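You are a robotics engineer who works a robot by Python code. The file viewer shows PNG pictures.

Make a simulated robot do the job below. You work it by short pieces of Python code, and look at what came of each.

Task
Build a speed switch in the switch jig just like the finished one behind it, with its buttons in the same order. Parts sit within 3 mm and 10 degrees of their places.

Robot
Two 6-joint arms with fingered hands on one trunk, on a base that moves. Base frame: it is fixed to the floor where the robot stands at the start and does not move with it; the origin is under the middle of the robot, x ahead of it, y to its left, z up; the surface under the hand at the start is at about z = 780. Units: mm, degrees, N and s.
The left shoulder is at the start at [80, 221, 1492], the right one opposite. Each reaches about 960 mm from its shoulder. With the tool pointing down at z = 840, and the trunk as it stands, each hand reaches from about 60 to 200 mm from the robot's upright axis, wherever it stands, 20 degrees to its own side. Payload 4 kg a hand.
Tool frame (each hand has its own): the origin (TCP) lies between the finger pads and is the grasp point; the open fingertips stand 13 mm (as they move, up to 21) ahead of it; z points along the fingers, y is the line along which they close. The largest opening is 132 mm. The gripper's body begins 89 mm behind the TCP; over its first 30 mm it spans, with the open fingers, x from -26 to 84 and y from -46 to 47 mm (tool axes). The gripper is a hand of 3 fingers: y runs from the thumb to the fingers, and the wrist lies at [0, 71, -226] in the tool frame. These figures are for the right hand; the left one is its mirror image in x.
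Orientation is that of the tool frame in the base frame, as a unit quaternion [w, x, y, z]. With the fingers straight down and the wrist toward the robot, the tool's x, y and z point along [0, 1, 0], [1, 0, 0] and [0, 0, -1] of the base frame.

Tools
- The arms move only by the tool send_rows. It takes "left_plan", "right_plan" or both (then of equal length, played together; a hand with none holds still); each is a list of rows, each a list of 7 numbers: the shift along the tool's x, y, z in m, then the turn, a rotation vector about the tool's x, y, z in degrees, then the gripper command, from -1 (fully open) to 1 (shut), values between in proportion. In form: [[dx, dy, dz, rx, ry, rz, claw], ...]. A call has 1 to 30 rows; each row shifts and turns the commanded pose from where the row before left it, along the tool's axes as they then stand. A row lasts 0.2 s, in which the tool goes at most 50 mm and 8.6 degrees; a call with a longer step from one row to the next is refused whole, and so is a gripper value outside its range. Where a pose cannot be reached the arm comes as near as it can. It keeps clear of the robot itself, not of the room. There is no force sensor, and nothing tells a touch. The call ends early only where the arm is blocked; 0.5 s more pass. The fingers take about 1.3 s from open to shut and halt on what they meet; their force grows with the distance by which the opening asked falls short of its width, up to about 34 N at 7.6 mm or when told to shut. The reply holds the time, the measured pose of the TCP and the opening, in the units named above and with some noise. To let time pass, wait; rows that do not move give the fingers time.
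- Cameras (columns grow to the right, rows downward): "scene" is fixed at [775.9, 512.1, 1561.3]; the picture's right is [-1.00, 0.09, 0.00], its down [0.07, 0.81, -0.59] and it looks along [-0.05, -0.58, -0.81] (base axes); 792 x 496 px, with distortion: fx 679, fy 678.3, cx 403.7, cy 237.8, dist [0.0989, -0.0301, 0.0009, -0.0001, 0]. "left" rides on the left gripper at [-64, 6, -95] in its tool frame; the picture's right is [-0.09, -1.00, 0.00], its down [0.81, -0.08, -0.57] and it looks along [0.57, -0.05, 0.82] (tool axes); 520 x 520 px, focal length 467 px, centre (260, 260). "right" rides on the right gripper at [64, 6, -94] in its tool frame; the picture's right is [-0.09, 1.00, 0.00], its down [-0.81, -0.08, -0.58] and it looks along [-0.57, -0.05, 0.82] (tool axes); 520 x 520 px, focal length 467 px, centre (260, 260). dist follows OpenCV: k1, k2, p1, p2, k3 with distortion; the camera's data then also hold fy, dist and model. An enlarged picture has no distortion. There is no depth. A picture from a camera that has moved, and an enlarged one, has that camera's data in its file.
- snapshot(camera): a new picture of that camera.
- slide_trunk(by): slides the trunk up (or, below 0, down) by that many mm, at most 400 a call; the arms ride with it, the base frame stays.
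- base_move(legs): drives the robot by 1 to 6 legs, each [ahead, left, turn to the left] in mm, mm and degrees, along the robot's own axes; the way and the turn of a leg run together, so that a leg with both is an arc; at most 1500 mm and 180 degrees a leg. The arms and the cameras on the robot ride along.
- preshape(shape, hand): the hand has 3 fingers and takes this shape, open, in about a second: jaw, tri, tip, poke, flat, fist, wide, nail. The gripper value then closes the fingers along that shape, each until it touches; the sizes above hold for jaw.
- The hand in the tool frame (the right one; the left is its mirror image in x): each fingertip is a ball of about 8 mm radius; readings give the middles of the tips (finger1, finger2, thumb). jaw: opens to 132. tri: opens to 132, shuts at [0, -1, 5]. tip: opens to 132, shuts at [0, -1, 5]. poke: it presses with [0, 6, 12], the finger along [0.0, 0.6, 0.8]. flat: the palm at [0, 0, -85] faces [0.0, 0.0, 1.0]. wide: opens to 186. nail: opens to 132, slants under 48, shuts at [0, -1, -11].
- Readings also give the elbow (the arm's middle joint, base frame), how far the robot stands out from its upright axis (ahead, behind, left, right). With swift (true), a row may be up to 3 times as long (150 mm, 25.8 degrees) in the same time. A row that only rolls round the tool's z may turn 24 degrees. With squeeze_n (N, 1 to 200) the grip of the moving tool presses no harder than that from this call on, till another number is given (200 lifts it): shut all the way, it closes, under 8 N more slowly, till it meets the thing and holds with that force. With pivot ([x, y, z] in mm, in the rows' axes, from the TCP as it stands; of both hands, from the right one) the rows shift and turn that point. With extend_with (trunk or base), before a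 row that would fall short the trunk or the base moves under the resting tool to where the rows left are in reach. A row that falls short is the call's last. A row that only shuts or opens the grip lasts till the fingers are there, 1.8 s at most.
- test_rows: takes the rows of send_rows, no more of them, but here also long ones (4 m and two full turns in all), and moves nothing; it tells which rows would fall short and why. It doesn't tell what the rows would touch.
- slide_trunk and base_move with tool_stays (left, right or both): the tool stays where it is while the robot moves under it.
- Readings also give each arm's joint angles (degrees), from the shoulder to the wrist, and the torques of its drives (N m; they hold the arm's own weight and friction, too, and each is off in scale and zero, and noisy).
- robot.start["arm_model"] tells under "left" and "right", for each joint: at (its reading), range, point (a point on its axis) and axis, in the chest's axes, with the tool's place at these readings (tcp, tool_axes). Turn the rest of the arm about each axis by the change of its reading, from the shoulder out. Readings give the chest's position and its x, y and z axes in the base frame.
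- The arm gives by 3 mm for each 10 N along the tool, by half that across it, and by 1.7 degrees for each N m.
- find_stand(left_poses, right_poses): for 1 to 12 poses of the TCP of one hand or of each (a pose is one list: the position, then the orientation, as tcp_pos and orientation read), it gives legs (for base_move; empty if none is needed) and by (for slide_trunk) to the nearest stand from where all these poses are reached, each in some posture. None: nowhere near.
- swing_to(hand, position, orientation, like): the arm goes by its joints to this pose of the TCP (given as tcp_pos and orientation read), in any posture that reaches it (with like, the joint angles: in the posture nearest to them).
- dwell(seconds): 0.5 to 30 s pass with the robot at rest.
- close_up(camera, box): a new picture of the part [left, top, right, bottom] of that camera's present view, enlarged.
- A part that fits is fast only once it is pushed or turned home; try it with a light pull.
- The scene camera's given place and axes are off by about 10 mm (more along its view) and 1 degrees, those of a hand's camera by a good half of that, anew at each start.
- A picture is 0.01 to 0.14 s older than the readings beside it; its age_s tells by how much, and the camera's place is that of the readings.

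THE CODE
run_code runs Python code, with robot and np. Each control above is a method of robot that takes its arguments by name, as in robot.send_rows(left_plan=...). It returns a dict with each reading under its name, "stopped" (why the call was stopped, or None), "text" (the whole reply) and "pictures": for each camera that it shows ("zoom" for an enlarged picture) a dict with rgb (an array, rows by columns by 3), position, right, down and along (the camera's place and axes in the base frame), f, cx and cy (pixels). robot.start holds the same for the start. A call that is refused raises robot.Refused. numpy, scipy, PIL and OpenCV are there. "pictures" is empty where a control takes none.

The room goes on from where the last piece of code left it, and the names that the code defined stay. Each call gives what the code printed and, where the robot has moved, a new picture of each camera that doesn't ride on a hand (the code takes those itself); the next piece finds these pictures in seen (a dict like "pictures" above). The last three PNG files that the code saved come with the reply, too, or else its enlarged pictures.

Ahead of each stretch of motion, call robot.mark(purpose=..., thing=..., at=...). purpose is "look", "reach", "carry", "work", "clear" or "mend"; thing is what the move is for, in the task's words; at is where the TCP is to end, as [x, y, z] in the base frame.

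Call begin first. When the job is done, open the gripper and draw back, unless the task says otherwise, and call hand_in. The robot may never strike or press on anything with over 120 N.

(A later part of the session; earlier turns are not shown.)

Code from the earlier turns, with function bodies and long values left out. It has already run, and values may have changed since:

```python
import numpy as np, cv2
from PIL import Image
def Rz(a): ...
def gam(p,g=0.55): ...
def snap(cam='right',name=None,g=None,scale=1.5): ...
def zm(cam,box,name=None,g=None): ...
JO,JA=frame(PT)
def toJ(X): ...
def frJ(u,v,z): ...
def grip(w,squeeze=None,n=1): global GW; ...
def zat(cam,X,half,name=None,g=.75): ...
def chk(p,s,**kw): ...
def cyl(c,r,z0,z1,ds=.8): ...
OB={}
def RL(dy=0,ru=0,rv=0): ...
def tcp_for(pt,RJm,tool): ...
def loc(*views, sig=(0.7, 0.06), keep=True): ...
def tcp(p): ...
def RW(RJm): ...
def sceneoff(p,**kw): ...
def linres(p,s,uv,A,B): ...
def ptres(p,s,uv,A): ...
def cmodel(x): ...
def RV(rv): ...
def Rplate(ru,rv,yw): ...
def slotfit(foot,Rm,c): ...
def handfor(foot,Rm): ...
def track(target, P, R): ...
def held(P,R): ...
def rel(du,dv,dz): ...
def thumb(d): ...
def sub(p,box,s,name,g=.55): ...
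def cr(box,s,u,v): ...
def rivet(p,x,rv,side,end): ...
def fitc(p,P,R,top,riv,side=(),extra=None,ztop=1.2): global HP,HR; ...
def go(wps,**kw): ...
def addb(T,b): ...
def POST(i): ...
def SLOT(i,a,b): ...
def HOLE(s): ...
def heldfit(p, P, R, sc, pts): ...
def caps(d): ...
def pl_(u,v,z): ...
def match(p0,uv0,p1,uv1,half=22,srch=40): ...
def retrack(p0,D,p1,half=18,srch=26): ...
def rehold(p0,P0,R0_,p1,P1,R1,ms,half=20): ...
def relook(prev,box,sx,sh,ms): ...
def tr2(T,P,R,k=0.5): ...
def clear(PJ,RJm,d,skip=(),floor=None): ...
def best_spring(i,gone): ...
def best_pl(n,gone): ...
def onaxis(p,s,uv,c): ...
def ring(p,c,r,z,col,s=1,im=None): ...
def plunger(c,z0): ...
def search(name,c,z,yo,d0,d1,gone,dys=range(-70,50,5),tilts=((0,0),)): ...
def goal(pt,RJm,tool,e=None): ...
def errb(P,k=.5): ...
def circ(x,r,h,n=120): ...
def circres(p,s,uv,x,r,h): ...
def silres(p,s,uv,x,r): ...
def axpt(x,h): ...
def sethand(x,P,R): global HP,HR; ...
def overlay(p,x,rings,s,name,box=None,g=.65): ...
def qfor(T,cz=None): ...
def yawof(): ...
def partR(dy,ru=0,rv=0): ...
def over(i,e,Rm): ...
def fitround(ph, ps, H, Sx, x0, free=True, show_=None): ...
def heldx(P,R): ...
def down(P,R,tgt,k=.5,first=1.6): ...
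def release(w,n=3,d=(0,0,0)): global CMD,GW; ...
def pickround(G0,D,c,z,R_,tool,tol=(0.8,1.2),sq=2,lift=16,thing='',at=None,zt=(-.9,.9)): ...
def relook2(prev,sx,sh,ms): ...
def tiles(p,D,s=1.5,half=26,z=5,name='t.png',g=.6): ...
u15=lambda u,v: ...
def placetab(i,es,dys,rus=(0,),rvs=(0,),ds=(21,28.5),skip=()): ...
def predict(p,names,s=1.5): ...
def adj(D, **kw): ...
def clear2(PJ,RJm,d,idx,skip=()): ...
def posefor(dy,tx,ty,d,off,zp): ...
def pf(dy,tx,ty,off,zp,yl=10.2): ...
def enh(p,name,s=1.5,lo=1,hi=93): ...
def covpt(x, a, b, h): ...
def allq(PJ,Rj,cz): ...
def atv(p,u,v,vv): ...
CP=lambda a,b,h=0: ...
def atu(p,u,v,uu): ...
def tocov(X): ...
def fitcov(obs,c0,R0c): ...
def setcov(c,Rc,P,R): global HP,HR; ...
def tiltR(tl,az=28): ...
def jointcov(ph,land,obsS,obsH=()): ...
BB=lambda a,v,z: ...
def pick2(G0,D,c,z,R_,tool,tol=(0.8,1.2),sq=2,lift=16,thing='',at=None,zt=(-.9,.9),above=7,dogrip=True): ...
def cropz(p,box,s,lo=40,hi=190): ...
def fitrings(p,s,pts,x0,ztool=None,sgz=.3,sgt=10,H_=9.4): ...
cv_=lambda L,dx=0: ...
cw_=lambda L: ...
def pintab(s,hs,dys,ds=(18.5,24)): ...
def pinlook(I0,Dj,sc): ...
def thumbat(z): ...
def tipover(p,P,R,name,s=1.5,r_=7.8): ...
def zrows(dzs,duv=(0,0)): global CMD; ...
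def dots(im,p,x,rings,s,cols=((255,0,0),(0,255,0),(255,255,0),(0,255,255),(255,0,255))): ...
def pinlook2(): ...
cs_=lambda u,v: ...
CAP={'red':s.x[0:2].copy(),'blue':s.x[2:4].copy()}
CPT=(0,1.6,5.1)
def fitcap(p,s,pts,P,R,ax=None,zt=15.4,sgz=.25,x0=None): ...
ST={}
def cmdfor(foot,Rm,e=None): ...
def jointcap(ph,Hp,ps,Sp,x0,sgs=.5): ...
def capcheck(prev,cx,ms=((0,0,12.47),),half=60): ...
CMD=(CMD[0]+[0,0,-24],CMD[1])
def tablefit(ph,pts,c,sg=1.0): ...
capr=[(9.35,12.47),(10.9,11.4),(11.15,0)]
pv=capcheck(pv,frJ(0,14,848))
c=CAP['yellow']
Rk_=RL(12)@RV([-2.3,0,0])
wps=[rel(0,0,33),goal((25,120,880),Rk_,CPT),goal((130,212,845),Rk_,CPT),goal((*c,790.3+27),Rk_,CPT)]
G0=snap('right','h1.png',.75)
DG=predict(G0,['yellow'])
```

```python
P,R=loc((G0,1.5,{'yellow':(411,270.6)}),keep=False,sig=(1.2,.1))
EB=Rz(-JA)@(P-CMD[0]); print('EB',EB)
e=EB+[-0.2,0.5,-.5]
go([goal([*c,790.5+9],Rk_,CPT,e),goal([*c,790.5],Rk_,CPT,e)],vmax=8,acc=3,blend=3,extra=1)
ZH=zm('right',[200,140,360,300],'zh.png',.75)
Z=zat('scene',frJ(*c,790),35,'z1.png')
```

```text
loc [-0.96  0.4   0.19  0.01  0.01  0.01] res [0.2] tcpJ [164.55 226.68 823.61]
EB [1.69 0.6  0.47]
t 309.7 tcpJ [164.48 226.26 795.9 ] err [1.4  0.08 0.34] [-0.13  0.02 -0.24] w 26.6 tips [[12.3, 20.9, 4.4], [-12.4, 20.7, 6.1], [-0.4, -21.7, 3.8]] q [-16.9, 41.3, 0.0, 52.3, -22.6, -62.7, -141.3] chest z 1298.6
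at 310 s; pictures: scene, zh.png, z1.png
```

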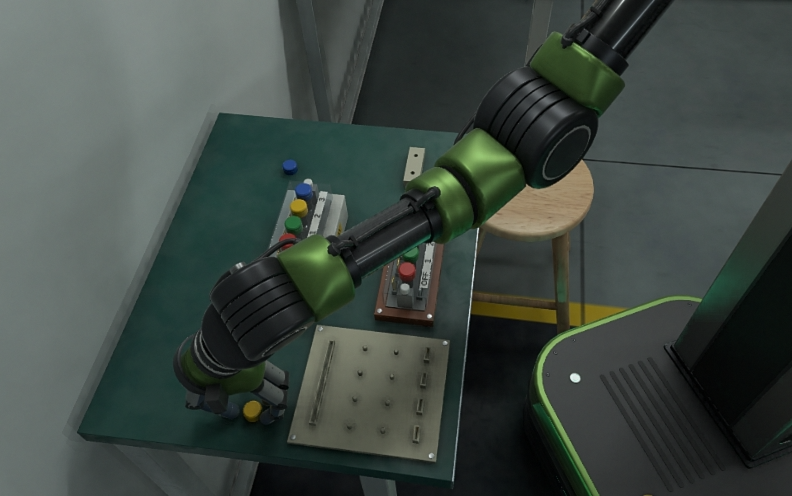

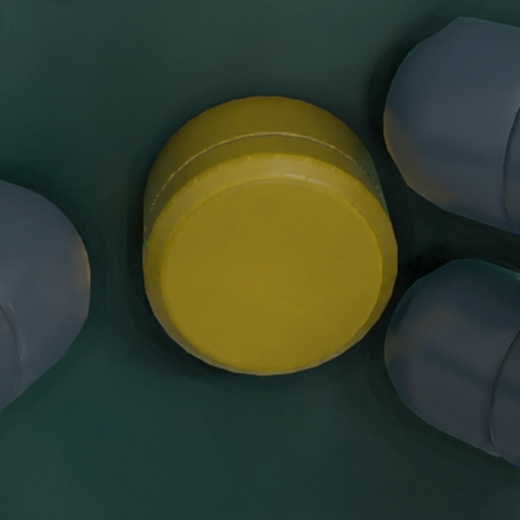

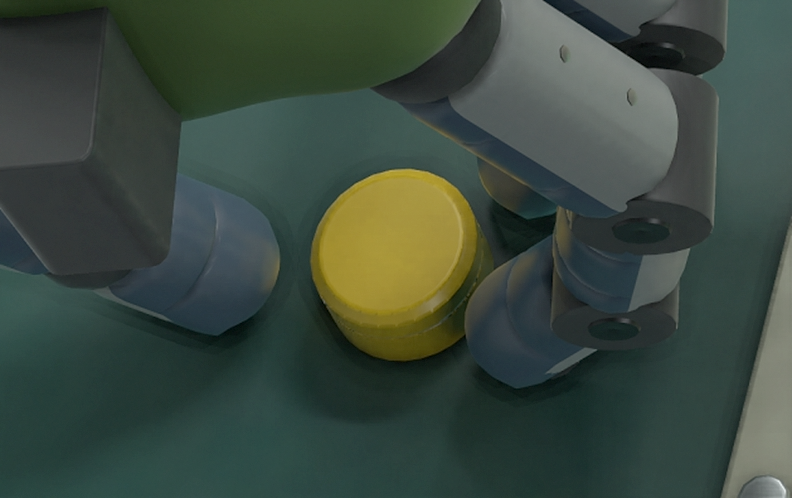

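```python
pts=[(capr[0],[(275,180),(382,270),(162,275),(345,201),(205,197)]),(capr[1],[(398,265),(143,268),(266,376),(345,352),(188,351)]),(capr[2],[(262,96),(320,107),(205,110),(163,150)])]
P,R=tablefit(ZH,pts,c)
t=R.T@(frJ(*c,790.3)-P)-np.array(CPT)
if abs(t[0])<1.5 and abs(t[1])<1.8 and -1.5<t[2]<.4:
    grip(0,squeeze=5)
    robot.mark(purpose='carry',thing='yellow button cap',at=[float(x) for x in frJ(0,-14,852)])
    go([rel(0,0,20)],vmax=7,acc=3)
    ZH=zm('right',[200,140,360,300],'zh.png',.75)
    Z3=zat('scene',frJ(*c,808),30,'z3.png')
```

```text
[-0.7  0.5  0.4 -0.4  2.   0.4  0.8  0.2  0.1 -0.5  0.   0.   0.5 -1.5 -0.4  0.1 -1.4]
tcp [165.54 227.13 793.71] foot in tool [-0.35  2.16 14.11] off [-0.34  0.99 -1.58]
at 310 s; pictures: none, as the robot has not moved
```

```python
grip(0,squeeze=5)
robot.mark(purpose='carry',thing='yellow button cap',at=[float(x) for x in frJ(0,-14,852)])
go([rel(0,0,20)],vmax=7,acc=3)
ZH=zm('right',[200,140,360,300],'zh.png',.75)
Z3=zat('scene',frJ(*c,808),30,'z3.png')
```

```text
t 311.0 tcpJ [164.43 226.04 795.5 ] err [ 1.35 -0.13 -0.06] [-0.13  0.02 -0.24] w 16.1 tips [[12.5, 14.0, 5.9], [-12.4, 14.5, 5.1], [-0.1, -15.8, 4.0]] q [-16.9, 41.2, 0.0, 52.3, -22.6, -62.6, -141.2] chest z 1298.6
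t 312.4 tcpJ [165.85 224.84 814.6 ] err [ 2.77 -1.33 -0.96] [-0.13  0.02 -0.24] w 16.1 tips [[12.5, 14.0, 5.9], [-12.4, 14.5, 5.1], [0.3, -16.0, 3.8]] q [-16.8, 41.0, 0.0, 56.1, -21.9, -65.9, -142.8] chest z 1298.6
at 312 s; pictures: scene, zh.png, z3.png
```

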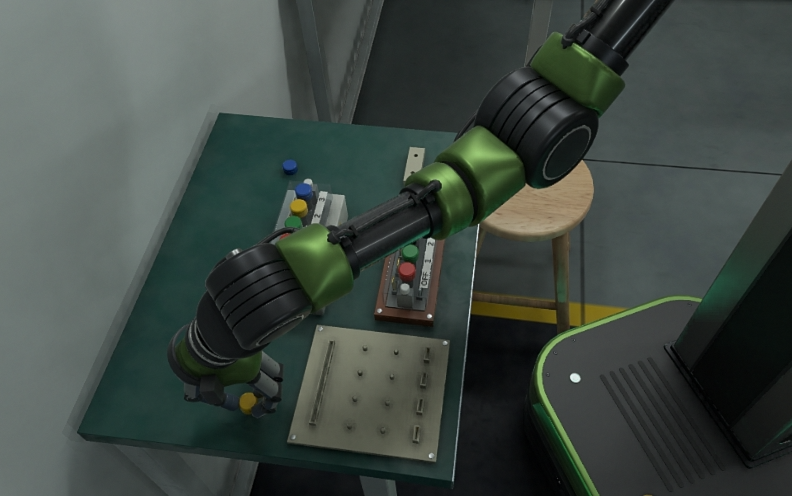

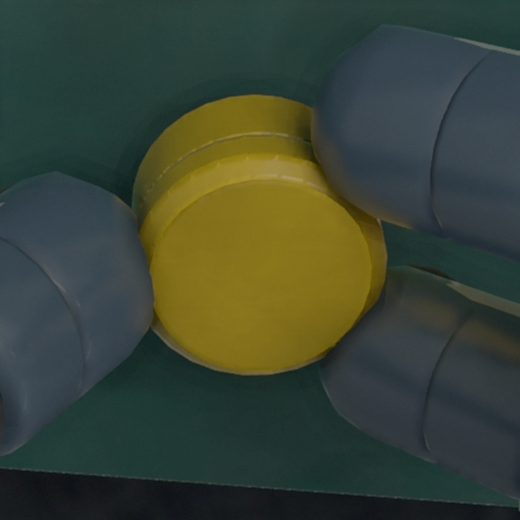

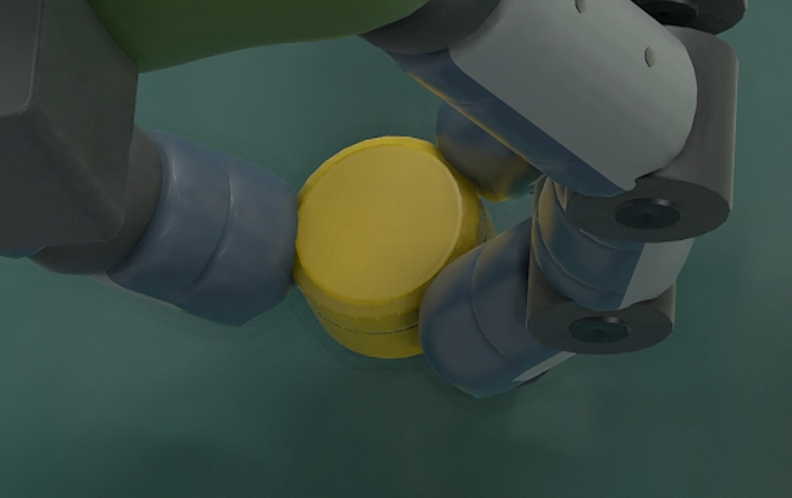

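```python
P,R=tcp(ZH)
Hp=[(capr[0],[(262,180),(371,270),(195,197),(320,190),(158,240),(325,350),(185,352)]),(capr[1],[(386,258),(255,375),(300,368),(185,357)]),(capr[2],[(255,95),(295,100),(195,110),(152,150)])]
x=fitcap(ZH,1,Hp,P,R,zt=14.5)
OB['capgreen']=cyl(ST['green'][:2],11.2,835.4,847.9)
Rm=partR(10); Ph,Rh=handfor(np.r_[ST['yellow'][:2],835.0],Rm)
for d_ in (30,36,40): print(d_,clear(toJ(Ph),Rz(-JA)@Rh,d_,skip=('pl1',)))
EB=np.array([1.6,1.1,-.4])
wps=[rel(-8,-3,22),cmdfor((70,170,856),partR(11)),cmdfor((12,85,868),Rm),cmdfor((*ST['yellow'][:2]+[0,10],866),Rm),cmdfor((*ST['yellow'][:2],853),Rm)]
go(wps,vmax=30,acc=7,blend=10,extra=1)
A1=snap('right','h1.png',.7)
ZA=zat('scene',frJ(0,-14,848),26,'z1.png',.65)
ZH=zm('right',[200,140,360,300],'zh.png',.75)
names=['st_blue','Jnr','Jfr','Jnl','Jfl','Knr','Kfr','g0','g1','g2','pegA','Knl','Kfl']
DA=predict(A1,names); print(DA); tiles(A1,DA,name='t.png')
```

```text
[-1.   0.7  1.   0.7  0.8  1.5  4.  -0.1 -0.  -0.   0.5  0.4  0.8  0.3 -1.  -0.9  0.2  0.6]
part [165.05 226.11 800.44   0.13   0.45] foot in tool [-0.33  1.3  14.27] axis in tool deg [0.2  1.86]
30 (3.7, 'capgreen', 4)
36 (5.1, 'cover', 13)
40 (5.4, 'cover', 13)
t 316.1 tcpJ [  2.16 -13.33 867.1 ] err [ 2.34  2.11 -0.52] [ 0.15 -0.06 -0.11] w 16.1 tips [[12.5, 14.0, 5.9], [-12.4, 14.5, 5.1], [0.3, -16.0, 3.8]] q [-8.7, 0.3, 0.0, 126.0, -16.6, -91.3, -158.0] chest z 1298.7
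{'st_blue': (np.float64(441.3), np.float64(150.7)), 'Jnl': (np.float64(480.6), np.float64(469.5)), 'Jfl': (np.float64(287.3), np.float64(460.3)), 'Knr': (np.float64(526.5), np.float64(516.5)), 'Kfr': (np.float64(87.9), np.float64(495.8)), 'g0': (np.float64(263.1), np.float64(554.5)), 'g1': (np.float64(366.3), np.float64(557.6)), 'g2': (np.float64(361.2), np.float64(612.9)), 'pegA': (np.float64(264.6), np.float64(609.9)), 'Knl': (np.float64(470.7), np.float64(724.7)), 'Kfl': (np.float64(136.7), np.float64(714.3))}
at 316 s; pictures: scene, z1.png, zh.png, t.png
```

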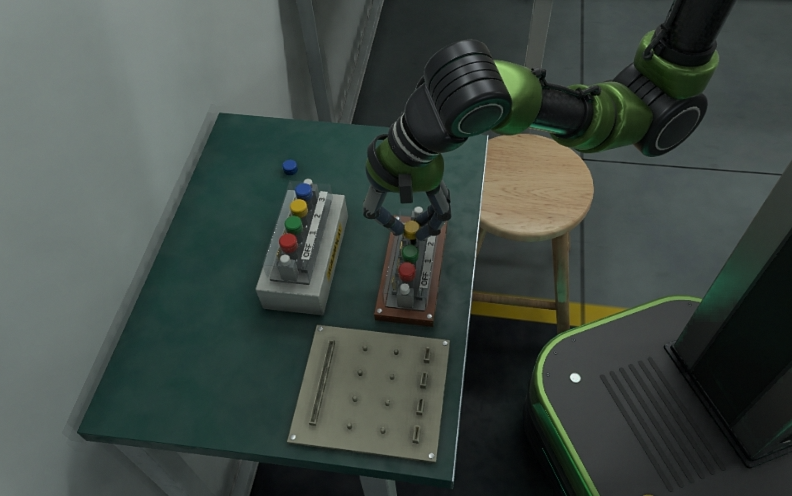

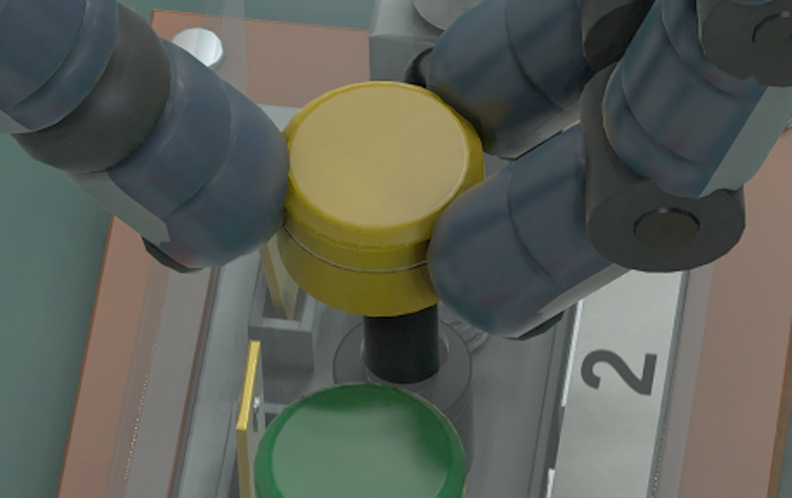

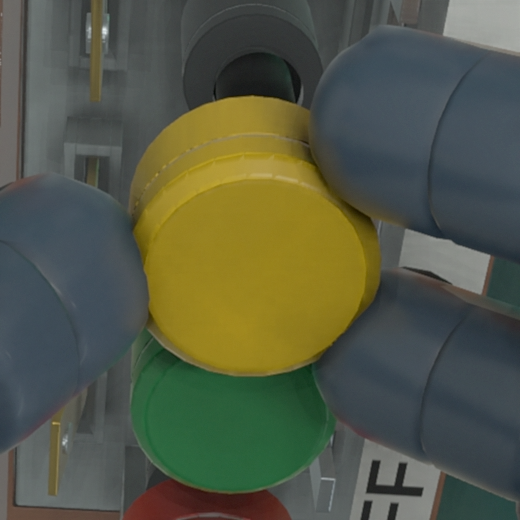

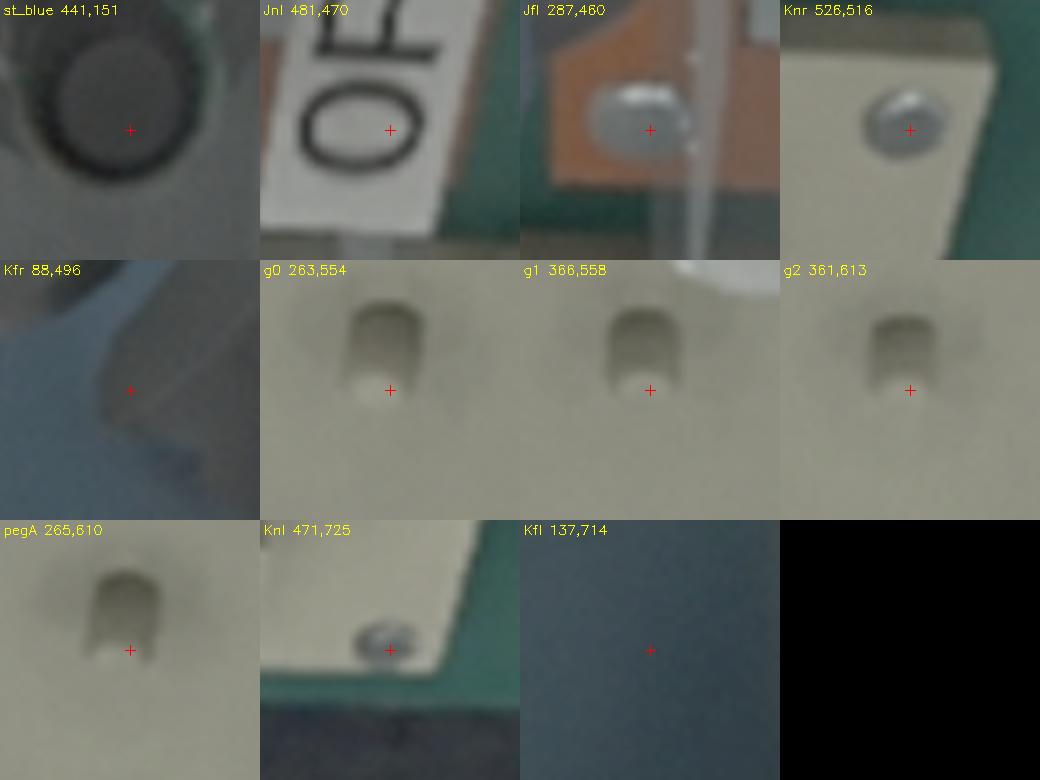

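```python
DA2=adj(DA,st_blue=(119,96),Jfl=(641,123),Knr=(905,125),g0=(378,389),g1=(643,388),g2=(903,390),pegA=(120,655),Knl=(387,645))
P,R=loc((A1,1.5,DA2),keep=False,sig=(.8,.12))
Hp=[(capr[0],[(257,180),(365,272),(190,197),(315,190),(153,240),(320,350),(180,352)]),(capr[1],[(381,260),(250,376),(295,369),(180,357)]),(capr[2],[(250,96),(290,101),(190,111),(148,151)])]
Sp=[(capr[0],[(378,87),(468,158),(378,228),(289,160),(440,106),(317,108),(316,210),(430,214)]),(capr[1],[(380,80),(484,160),(286,130)]),(capr[2],[(382,316),(335,307),(292,275),(420,310)])]
x,P,R=jointcap(ZH,Hp,ZA,Sp,heldx(P,R))
ims=gam(ZA,.65).copy(); dots(ims,ZA,x,capr,1); dots(ims,ZA,np.r_[ST['yellow'],0,0],[(3.9,-8),(3.9,-13.5)],1,cols=((0,255,255),)); Image.fromarray(ims).save('o2.png'); overlay(ZH,x,capr,1.5,'o.png')
print('err',Rz(-JA)@(P-CMD[0]), ST['yellow'])
```

```text
loc [-0.16  1.29 -0.57 -0.02  0.07 -0.01] res [0.8 0.3 0.1 0.5 0.2 0.3 1.1 1. ] tcpJ [  2.69 -12.96 866.47]
res [-1.4  0.2  0.1  1.  -0.1  0.6  3.8 -0.4 -0.3 -0.6  0.3  0.2  0.3  0.7 -0.4 -0.6 -0.7 -0.5 -0.5 -1.6 -0.5 -0.3 -0.4  0.6 -0.4 -0.8  0.1 -0.4 -0.5  0.1 -0.5  0.1 -0.2
  0.3  0.8]
part [  0.95 -12.96 852.56   0.75   1.56] foot in tool [-0.27  1.16 13.91] axis in tool deg [1.01 0.4 ]
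err [ 2.74  2.5  -1.2 ] [ -0.37 -14.37 843.2 ]
at 316 s; pictures: o2.png, o.png
```

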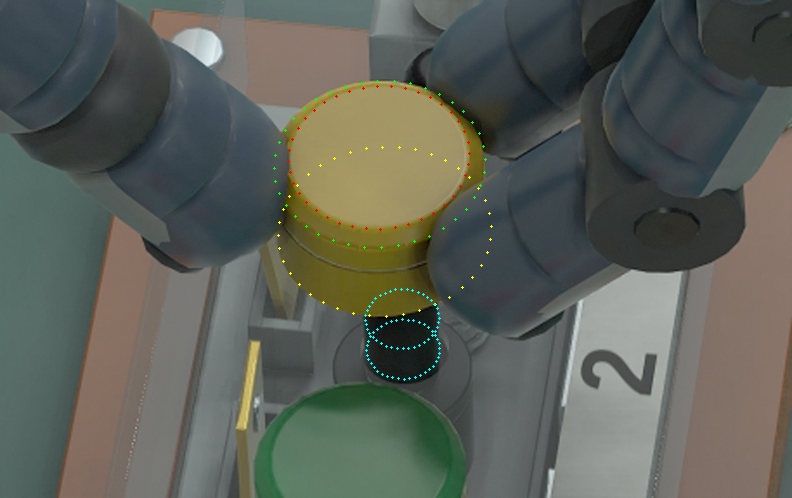

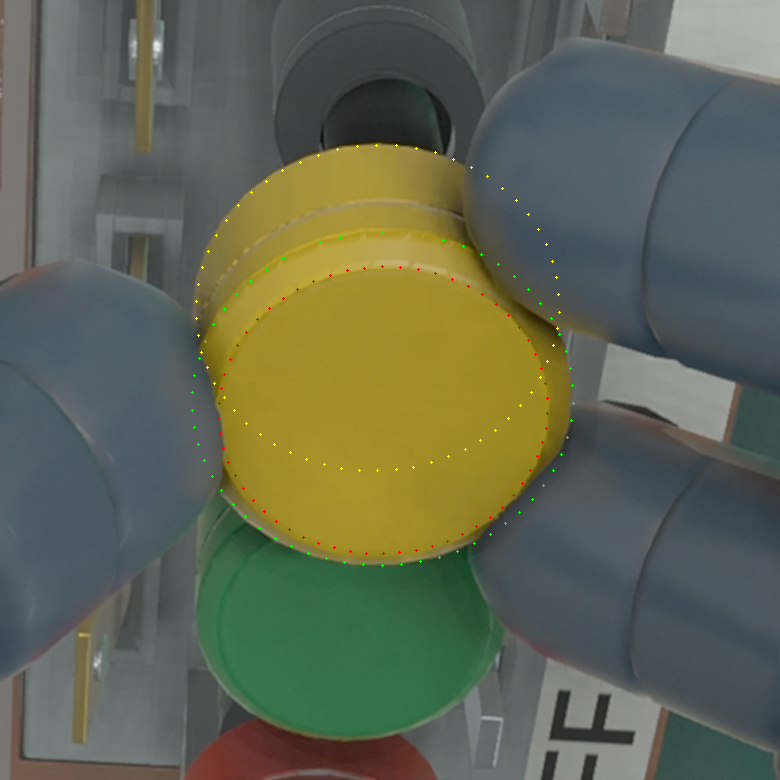

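```python
pv=(A1,dict(DA2),ZA,P,R); EB=np.array([1.7,1.3,-.4])
down(P,R,(*ST['yellow'][:2],844.7),k=.4,first=2.5)
pv=capcheck(pv,frJ(0,-14,848))
```

```text
cmd [-0.9  -0.94 -8.18]
t 317.6 tcpJ [  1.11 -16.67 859.3 ] err [ 2.19 -0.29 -0.14] [ 0.15 -0.06 -0.11] w 16.1 tips [[12.5, 14.0, 5.9], [-12.4, 14.5, 5.1], [0.3, -16.0, 3.8]] q [-8.5, -0.8, 0.0, 125.6, -16.5, -89.7, -157.8] chest z 1298.8
['st_blue', 'Jfl', 'Knr', 'g0', 'g1', 'g2', 'pegA', 'Knl']
loc [-0.55 -0.66 -0.7  -0.06  0.04 -0.01] res [0.1 0.3 0.4 0.6 0.8 0.5 0.1 0.4] tcpJ [  1.26 -16.04 857.68]
match 0.9722681
slide [-0.19 -0.08  0.  ] res [ 0.4  0.  -0.2 -0.4  0. ] foot [ -0.26 -16.16 843.97]
held [ -0.26 -16.16 843.97   0.69   1.52] err [ 2.42  0.25 -1.61]
at 318 s; pictures: scene, o2.png, o.png
```

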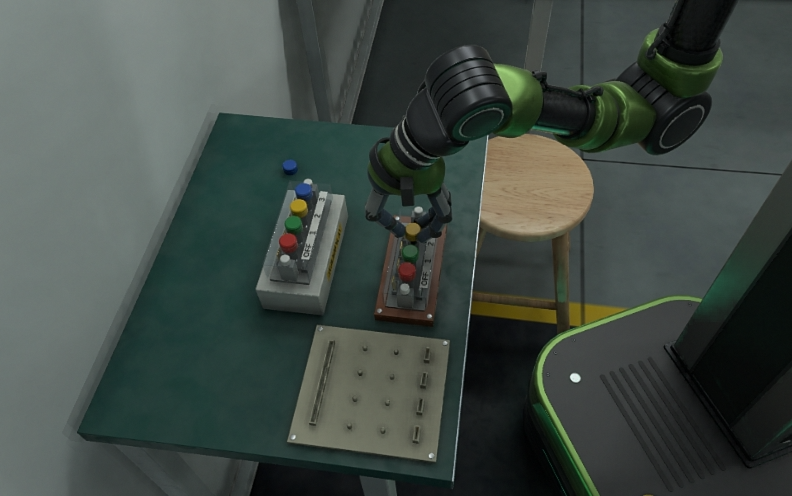

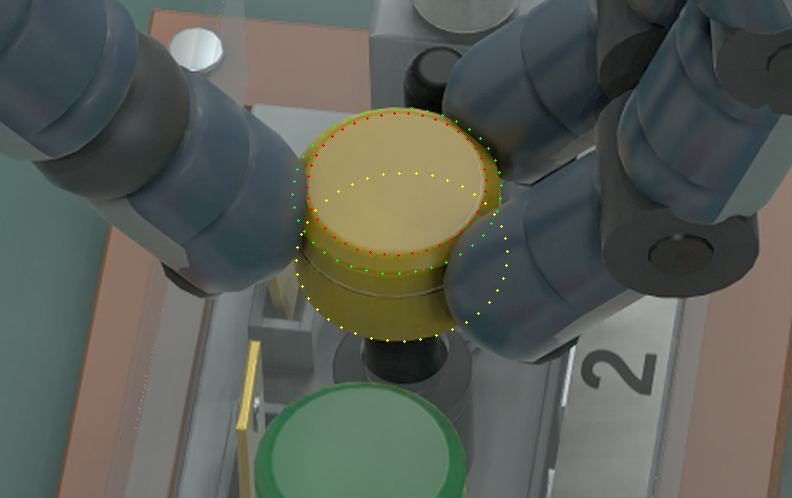

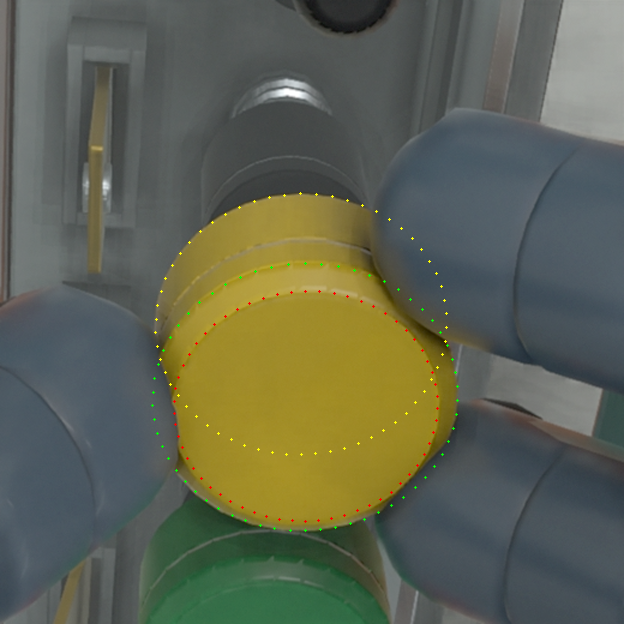

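```python
go([rel(0,.8,-.2),rel(0,.9,-2.6)],vmax=1.0,acc=1,blend=0,extra=1)
pv=capcheck(pv,frJ(0,-14,848))
```

```text
t 318.8 tcpJ [ -0.89 -14.79 855.2 ] err [ 0.19  0.69 -1.64] [ 0.15 -0.06 -0.11] w 16.6 tips [[12.5, 14.0, 5.9], [-12.4, 14.5, 5.1], [0.3, -16.0, 3.8]] q [-8.7, -1.1, 0.0, 125.4, -16.6, -89.3, -157.5] chest z 1298.7
['st_blue', 'Jfl', 'Knr', 'g0', 'g1', 'g2', 'pegA', 'Knl']
loc [-0.09 -1.42 -0.56 -0.04  0.02  0.02] res [0.5 0.1 0.4 0.1 1.7 0.6 0.4 0.4] tcpJ [ -0.01 -15.28 854.47]
match 0.97863966
slide [-0.39 -0.15  0.01] res [ 0.8  0.1 -0.4 -0.8  0. ] foot [ -1.45 -15.5  840.93]
held [ -1.45 -15.5  840.93   0.74   1.56] err [ 1.25 -0.01 -2.05]
at 319 s; pictures: scene, o2.png, o.png
```

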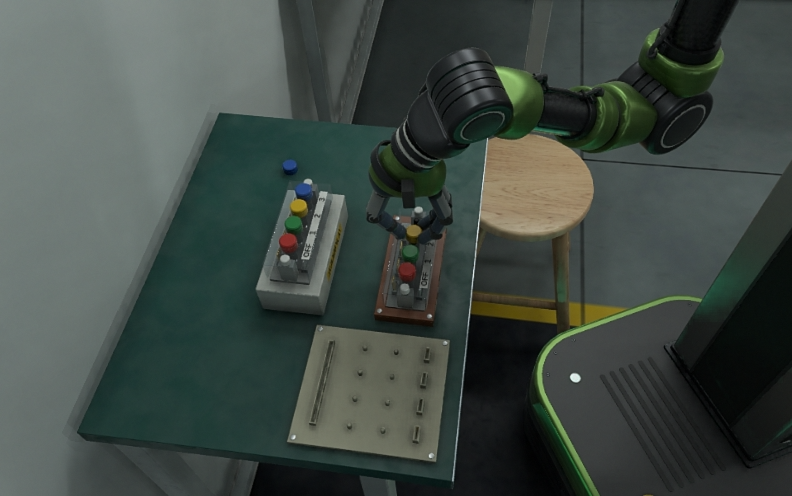

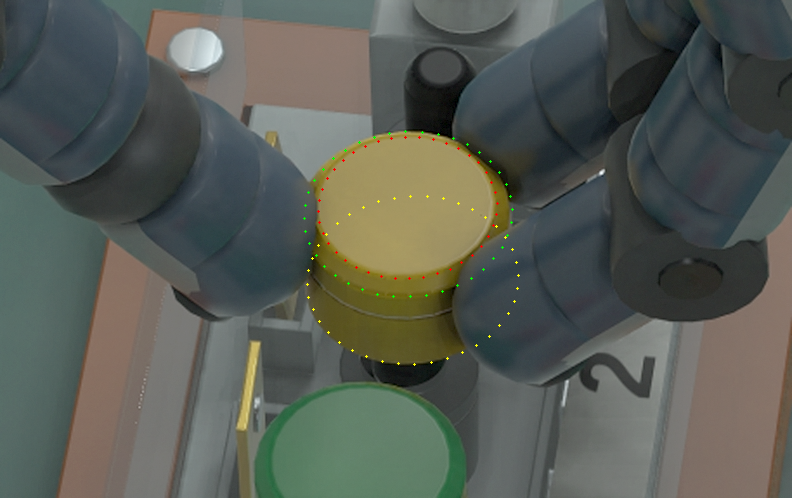

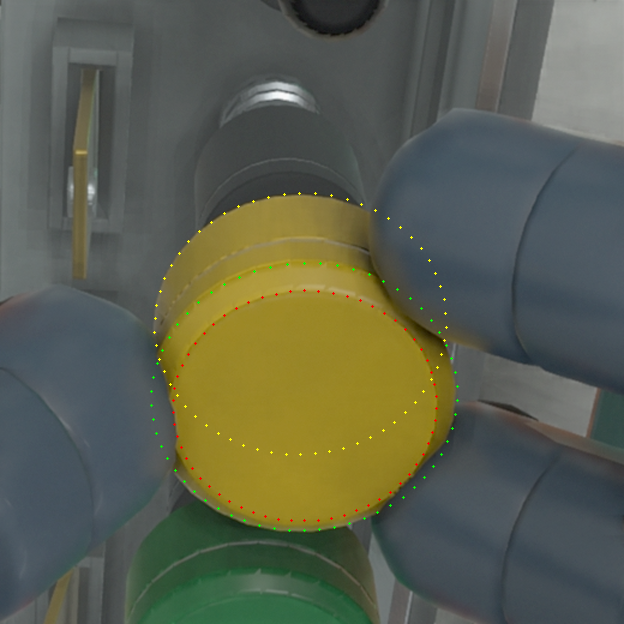

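```python
zrows([-.8,-1.3,-1.6,-1.4,-.9,-.5,0],duv=(.6,.7))
pv=capcheck(pv,frJ(0,-14,848))
```

```text
t 320.3 tcpJ [ -0.09 -15.11 850.7 ] err [ 0.39 -0.33  0.36] [ 0.15 -0.06 -0.11] w 16.1 tips [[11.6, 13.8, 4.8], [-12.4, 14.5, 5.1], [-0.3, -16.0, 5.0]] q [-8.7, -1.4, 0.0, 124.7, -16.6, -88.4, -157.2] chest z 1298.8
['st_blue', 'Jfl', 'Knr', 'g0', 'g1', 'g2', 'pegA', 'Knl']
loc [-0.15 -0.11 -0.88 -0.07  0.01  0.01] res [0.2 0.1 0.4 0.3 2.2 0.4 0.2 0.2] tcpJ [  0.47 -14.67 849.23]
match 0.9885158
slide [-0.31 -0.08  0.  ] res [ 0.4  0.1 -0.3 -0.4  0. ] foot [ -1.05 -14.86 835.62]
held [ -1.05 -14.86 835.62   0.72   1.58] err [ 1.05 -0.06 -0.86]
at 320 s; pictures: scene, o2.png, o.png
```

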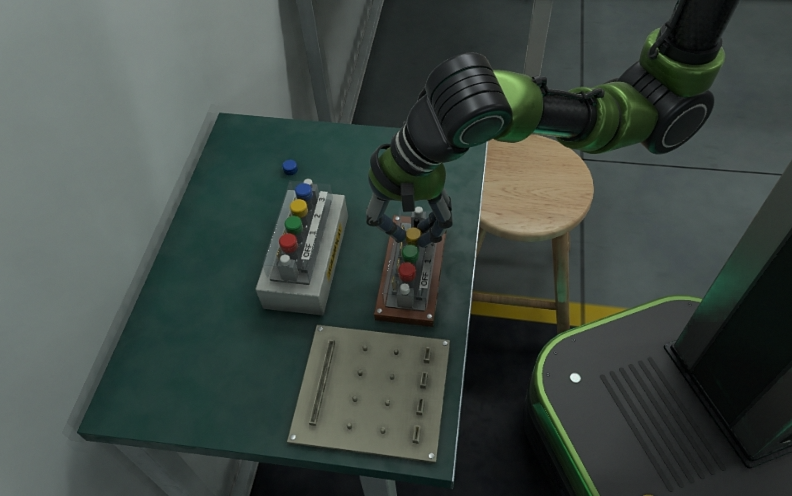

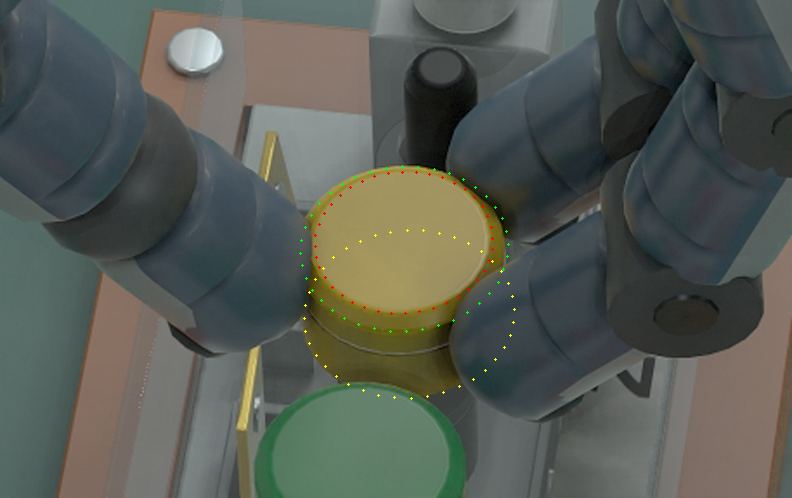

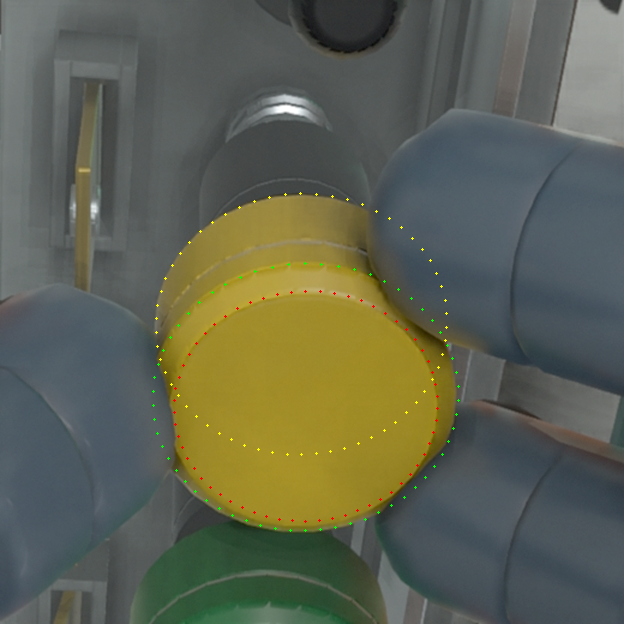

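```python
robot.mark(purpose='clear',thing='yellow button cap',at=[float(x) for x in frJ(0,-14,878)])
release(25,n=3,d=(0.4,0,1.0))
Zr=zat('scene',frJ(0,-10,848),30,'z1.png',.65)
zm('right',[170,100,390,320],'zh.png',.75);
```

```text
t 321.7 tcpJ [  1.38 -13.52 849.7 ] err [ 1.46  1.26 -1.64] [ 0.15 -0.06 -0.11] w 24.9 tips [[11.8, 19.9, 5.8], [-12.2, 19.7, 5.0], [-0.6, -21.3, 3.8]] q [-8.7, -1.2, 0.0, 124.5, -16.6, -88.4, -157.2] chest z 1298.7
at 322 s; pictures: scene, z1.png, zh.png
```

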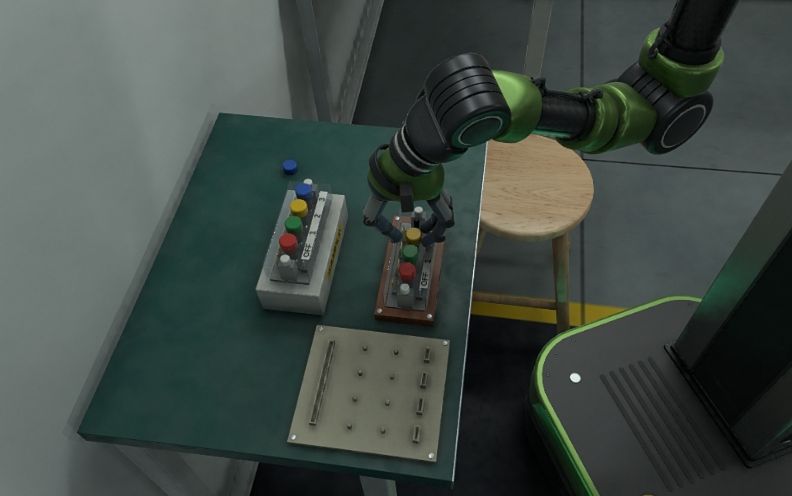

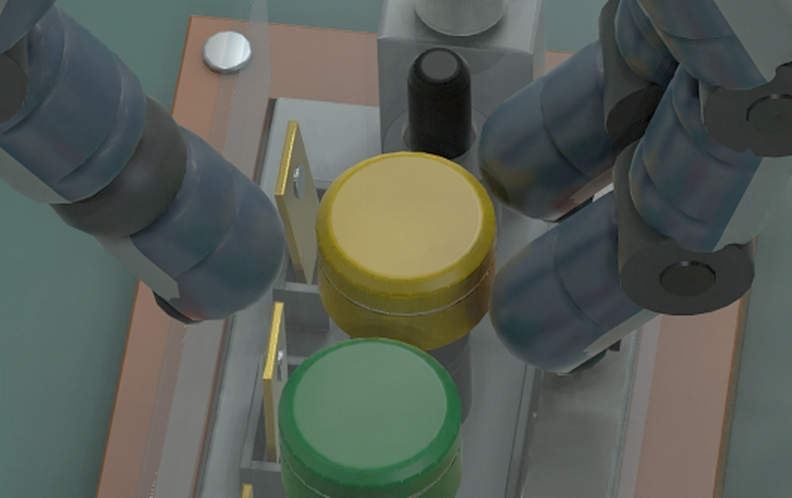

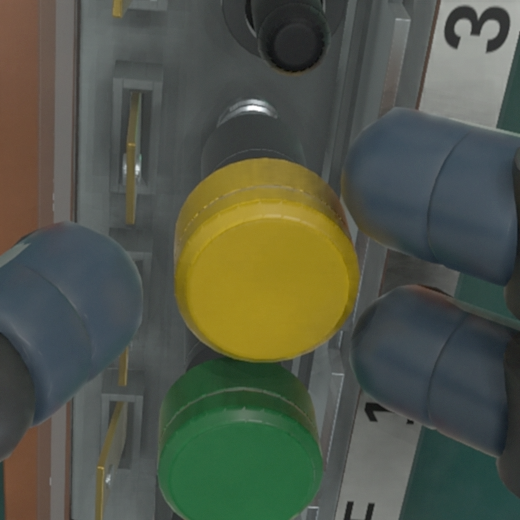

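```python
c=CAP['blue']; Rk_=RL(-10)@RV([-2.3,0,0]); EB=np.array([3.2,0.5,-1.8])
robot.mark(purpose='reach',thing='blue button cap',at=[float(x) for x in frJ(*tcp_for([*c,790.3],Rk_,CPT))])
wps=[rel(-3,-.5,33),goal((22,-125,878),RL(-3)@RV([-2.3,0,0]),CPT),goal((150,-178,848),Rk_,CPT),goal((*c,790.3+27),Rk_,CPT)]
go(wps,w=26,wspan=(.2,.6),vmax=32,acc=7,blend=12,extra=1)
G0=snap('right','h1.png',.75)
DG=predict(G0,['blue']); print(DG); tiles(G0,DG,1.5,half=60,z=4,name='t.png')
Zr=zat('scene',frJ(0,0,838),60,'z1.png',.65)
```

```text
t 325.5 tcpJ [ 213.52 -163.67  823.  ] err [-0.05  1.29 -1.13] [0.35 0.03 0.36] w 25.6 tips [[11.8, 19.9, 5.8], [-12.2, 19.7, 5.0], [-0.6, -21.3, 3.8]] q [19.9, 18.8, 0.0, 93.8, -11.3, -76.6, -162.2] chest z 1298.2
{'blue': (np.float64(403.8), np.float64(274.0))}
at 326 s; pictures: scene, h1.png, t.png, z1.png
```

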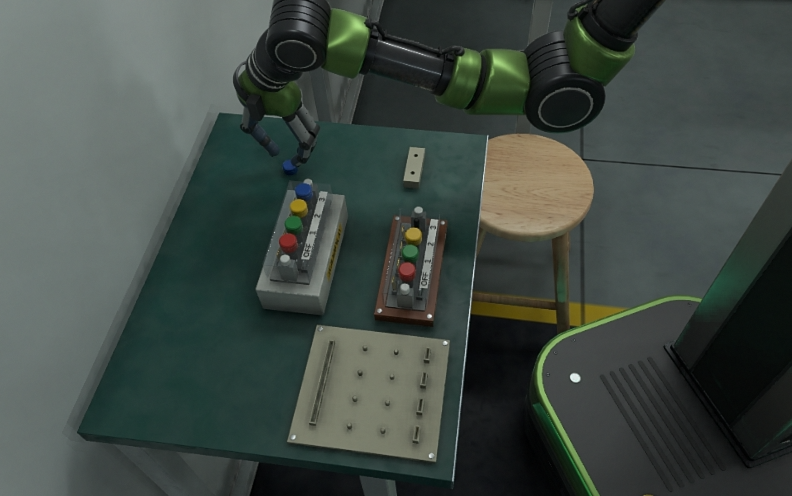

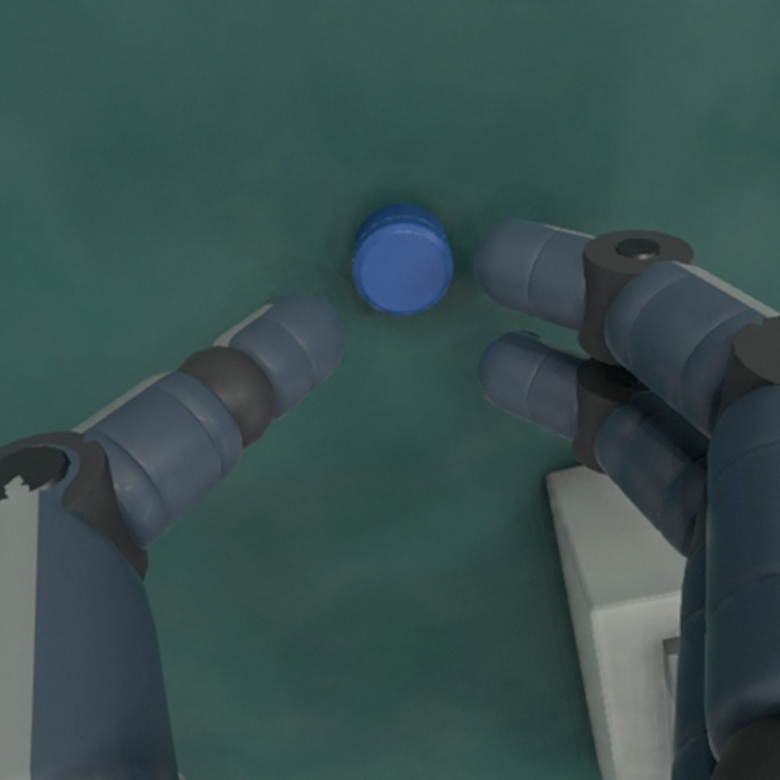

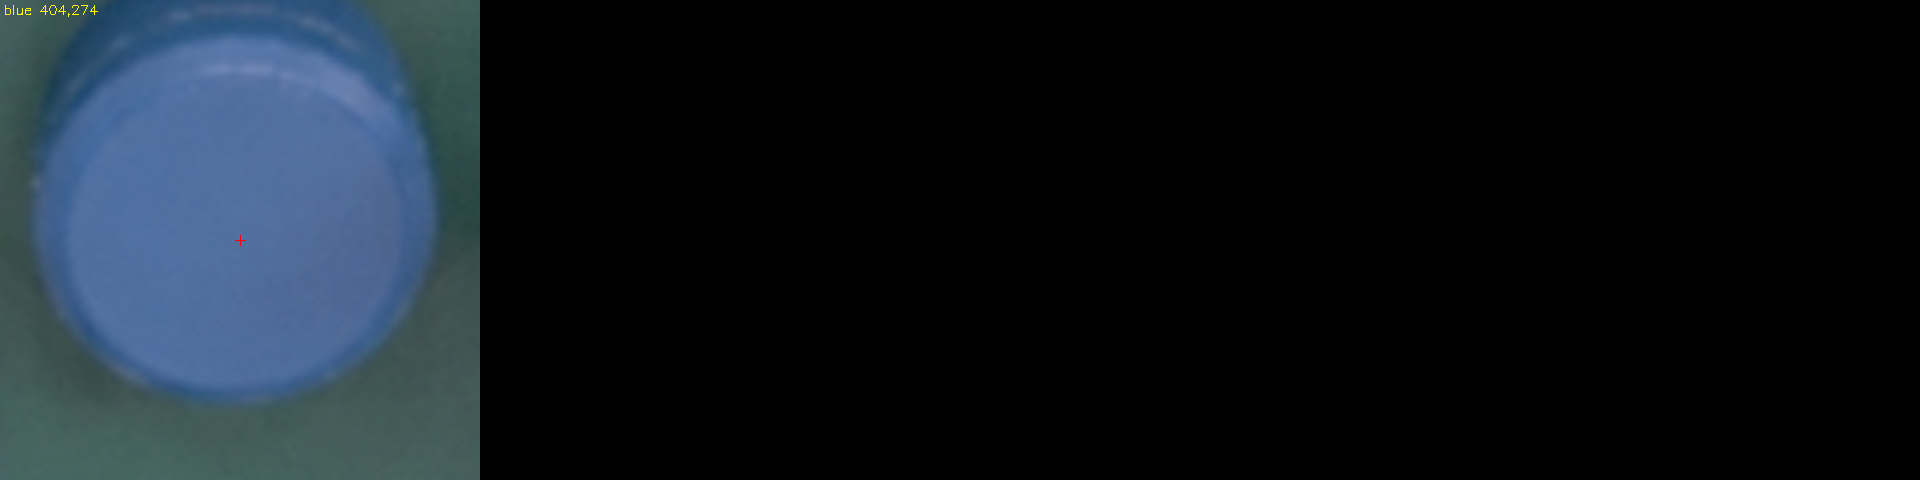

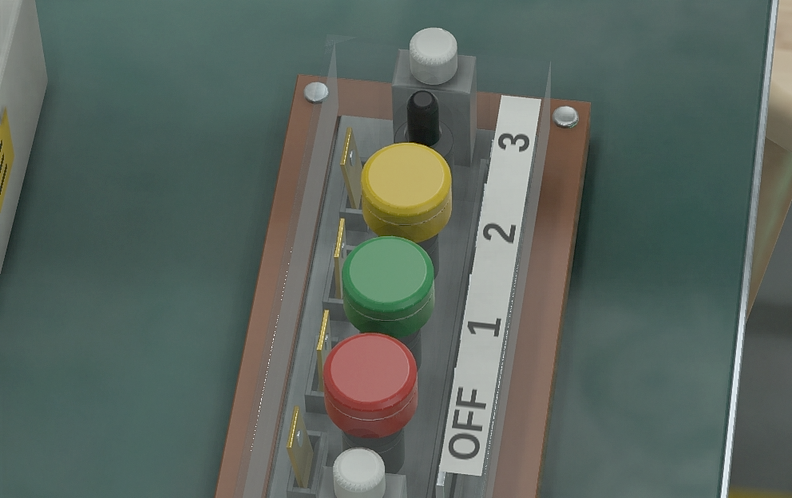

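```python
P,R=loc((G0,1.5,{'blue':(402.55,271.6)}),keep=False,sig=(1.2,.1))
e0=Rz(-JA)@(P-CMD[0]); print('e0',e0)
e=.55*e0+.45*np.array([3.0,.6,-1.8]); EB=e
go([goal([*c,790.6+9],Rk_,CPT,e),goal([*c,790.6],Rk_,CPT,e)],vmax=8,acc=3,blend=3,extra=1)
ZH=zm('right',[200,140,360,300],'zh.png',.75)
Z=zat('scene',frJ(*c,790),35,'z1.png')
```

```text
loc [-0.01  0.5   0.21  0.01 -0.    0.  ] res [0.1] tcpJ [ 214.62 -164.81  823.34]
e0 [ 1.04  0.15 -0.79]
t 327.1 tcpJ [ 215.93 -162.98  796.2 ] err [ 1.08  1.83 -0.68] [0.35 0.03 0.36] w 25.6 tips [[11.8, 19.9, 5.8], [-12.2, 19.7, 5.0], [-0.6, -21.3, 3.8]] q [19.9, 18.2, 0.0, 90.2, -11.5, -72.4, -161.4] chest z 1298.2
at 327 s; pictures: scene, zh.png, z1.png
```

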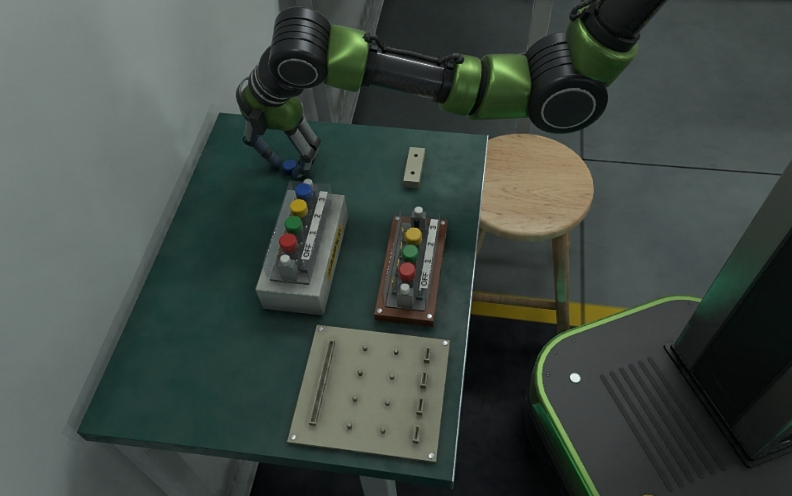

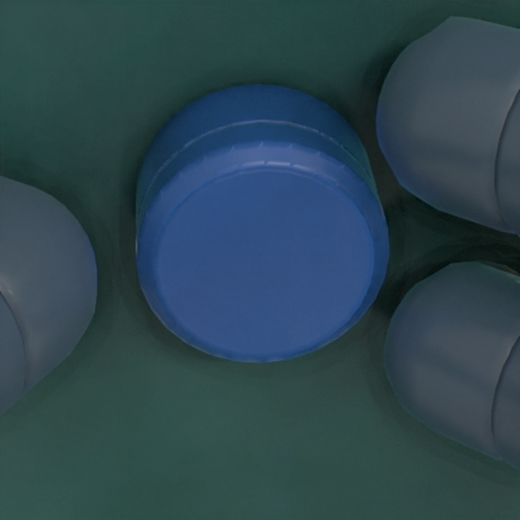

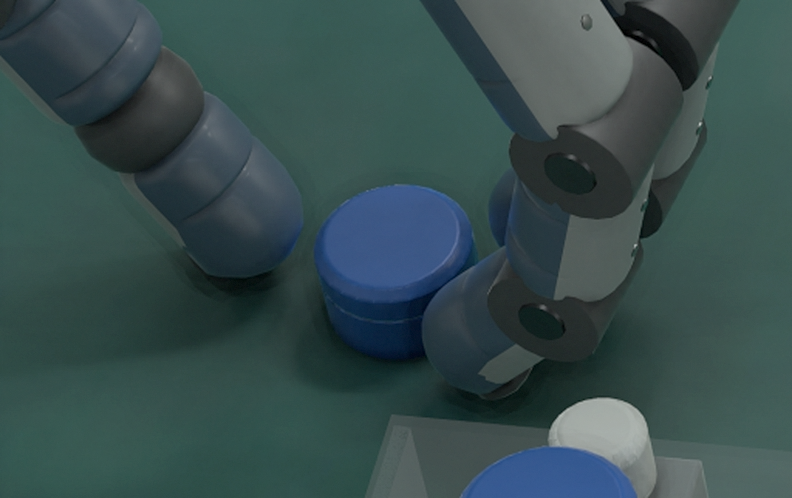

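```python
pts=[(capr[0],[(266,168),(374,260),(157,262),(338,188),(197,185)]),(capr[1],[(390,252),(137,256),(258,363),(338,339),(182,338)]),(capr[2],[(256,84),(315,95),(198,98),(156,139)])]
P,R=tablefit(ZH,pts,c)
t=R.T@(frJ(*c,790.3)-P)-np.array(CPT)
if abs(t[0])<1.5 and abs(t[1])<1.8 and -1.7<t[2]<.3:
    grip(0,squeeze=5)
    robot.mark(purpose='carry',thing='blue button cap',at=[float(x) for x in frJ(0,-42,852)])
    go([rel(0,0,20)],vmax=7,acc=3)
    ZH=zm('right',[200,140,360,300],'zh.png',.75)
    Z3=zat('scene',frJ(*c,808),30,'z3.png')
```

```text
[-1.1  0.1 -0.3 -0.2  2.1 -0.1  0.8  0.3  0.1 -0.5 -0.1  0.4  0.6 -1.5  0.6 -0.1 -0.2]
tcp [ 217.31 -164.24  794.87] foot in tool [ 0.38  1.65 15.26] off [ 0.32  0.49 -0.43]
t 328.5 tcpJ [ 216.12 -162.93  796.3 ] err [ 1.27  1.88 -0.58] [0.35 0.03 0.36] w 13.7 tips [[11.4, 15.6, 4.8], [-12.1, 15.1, 5.2], [-0.4, -14.8, 3.9]] q [19.9, 18.2, 0.0, 90.1, -11.5, -72.4, -161.4] chest z 1298.2
t 330.0 tcpJ [ 217.84 -164.47  815.1 ] err [ 2.98  0.34 -1.78] [ 0.27 -0.06  0.27] w 14.4 tips [[11.4, 15.6, 4.8], [-12.1, 15.1, 5.2], [-0.4, -14.8, 3.9]] q [20.0, 18.7, 0.0, 92.7, -11.3, -75.3, -162.0] chest z 1298.2
at 330 s; pictures: scene, zh.png, z3.png
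```

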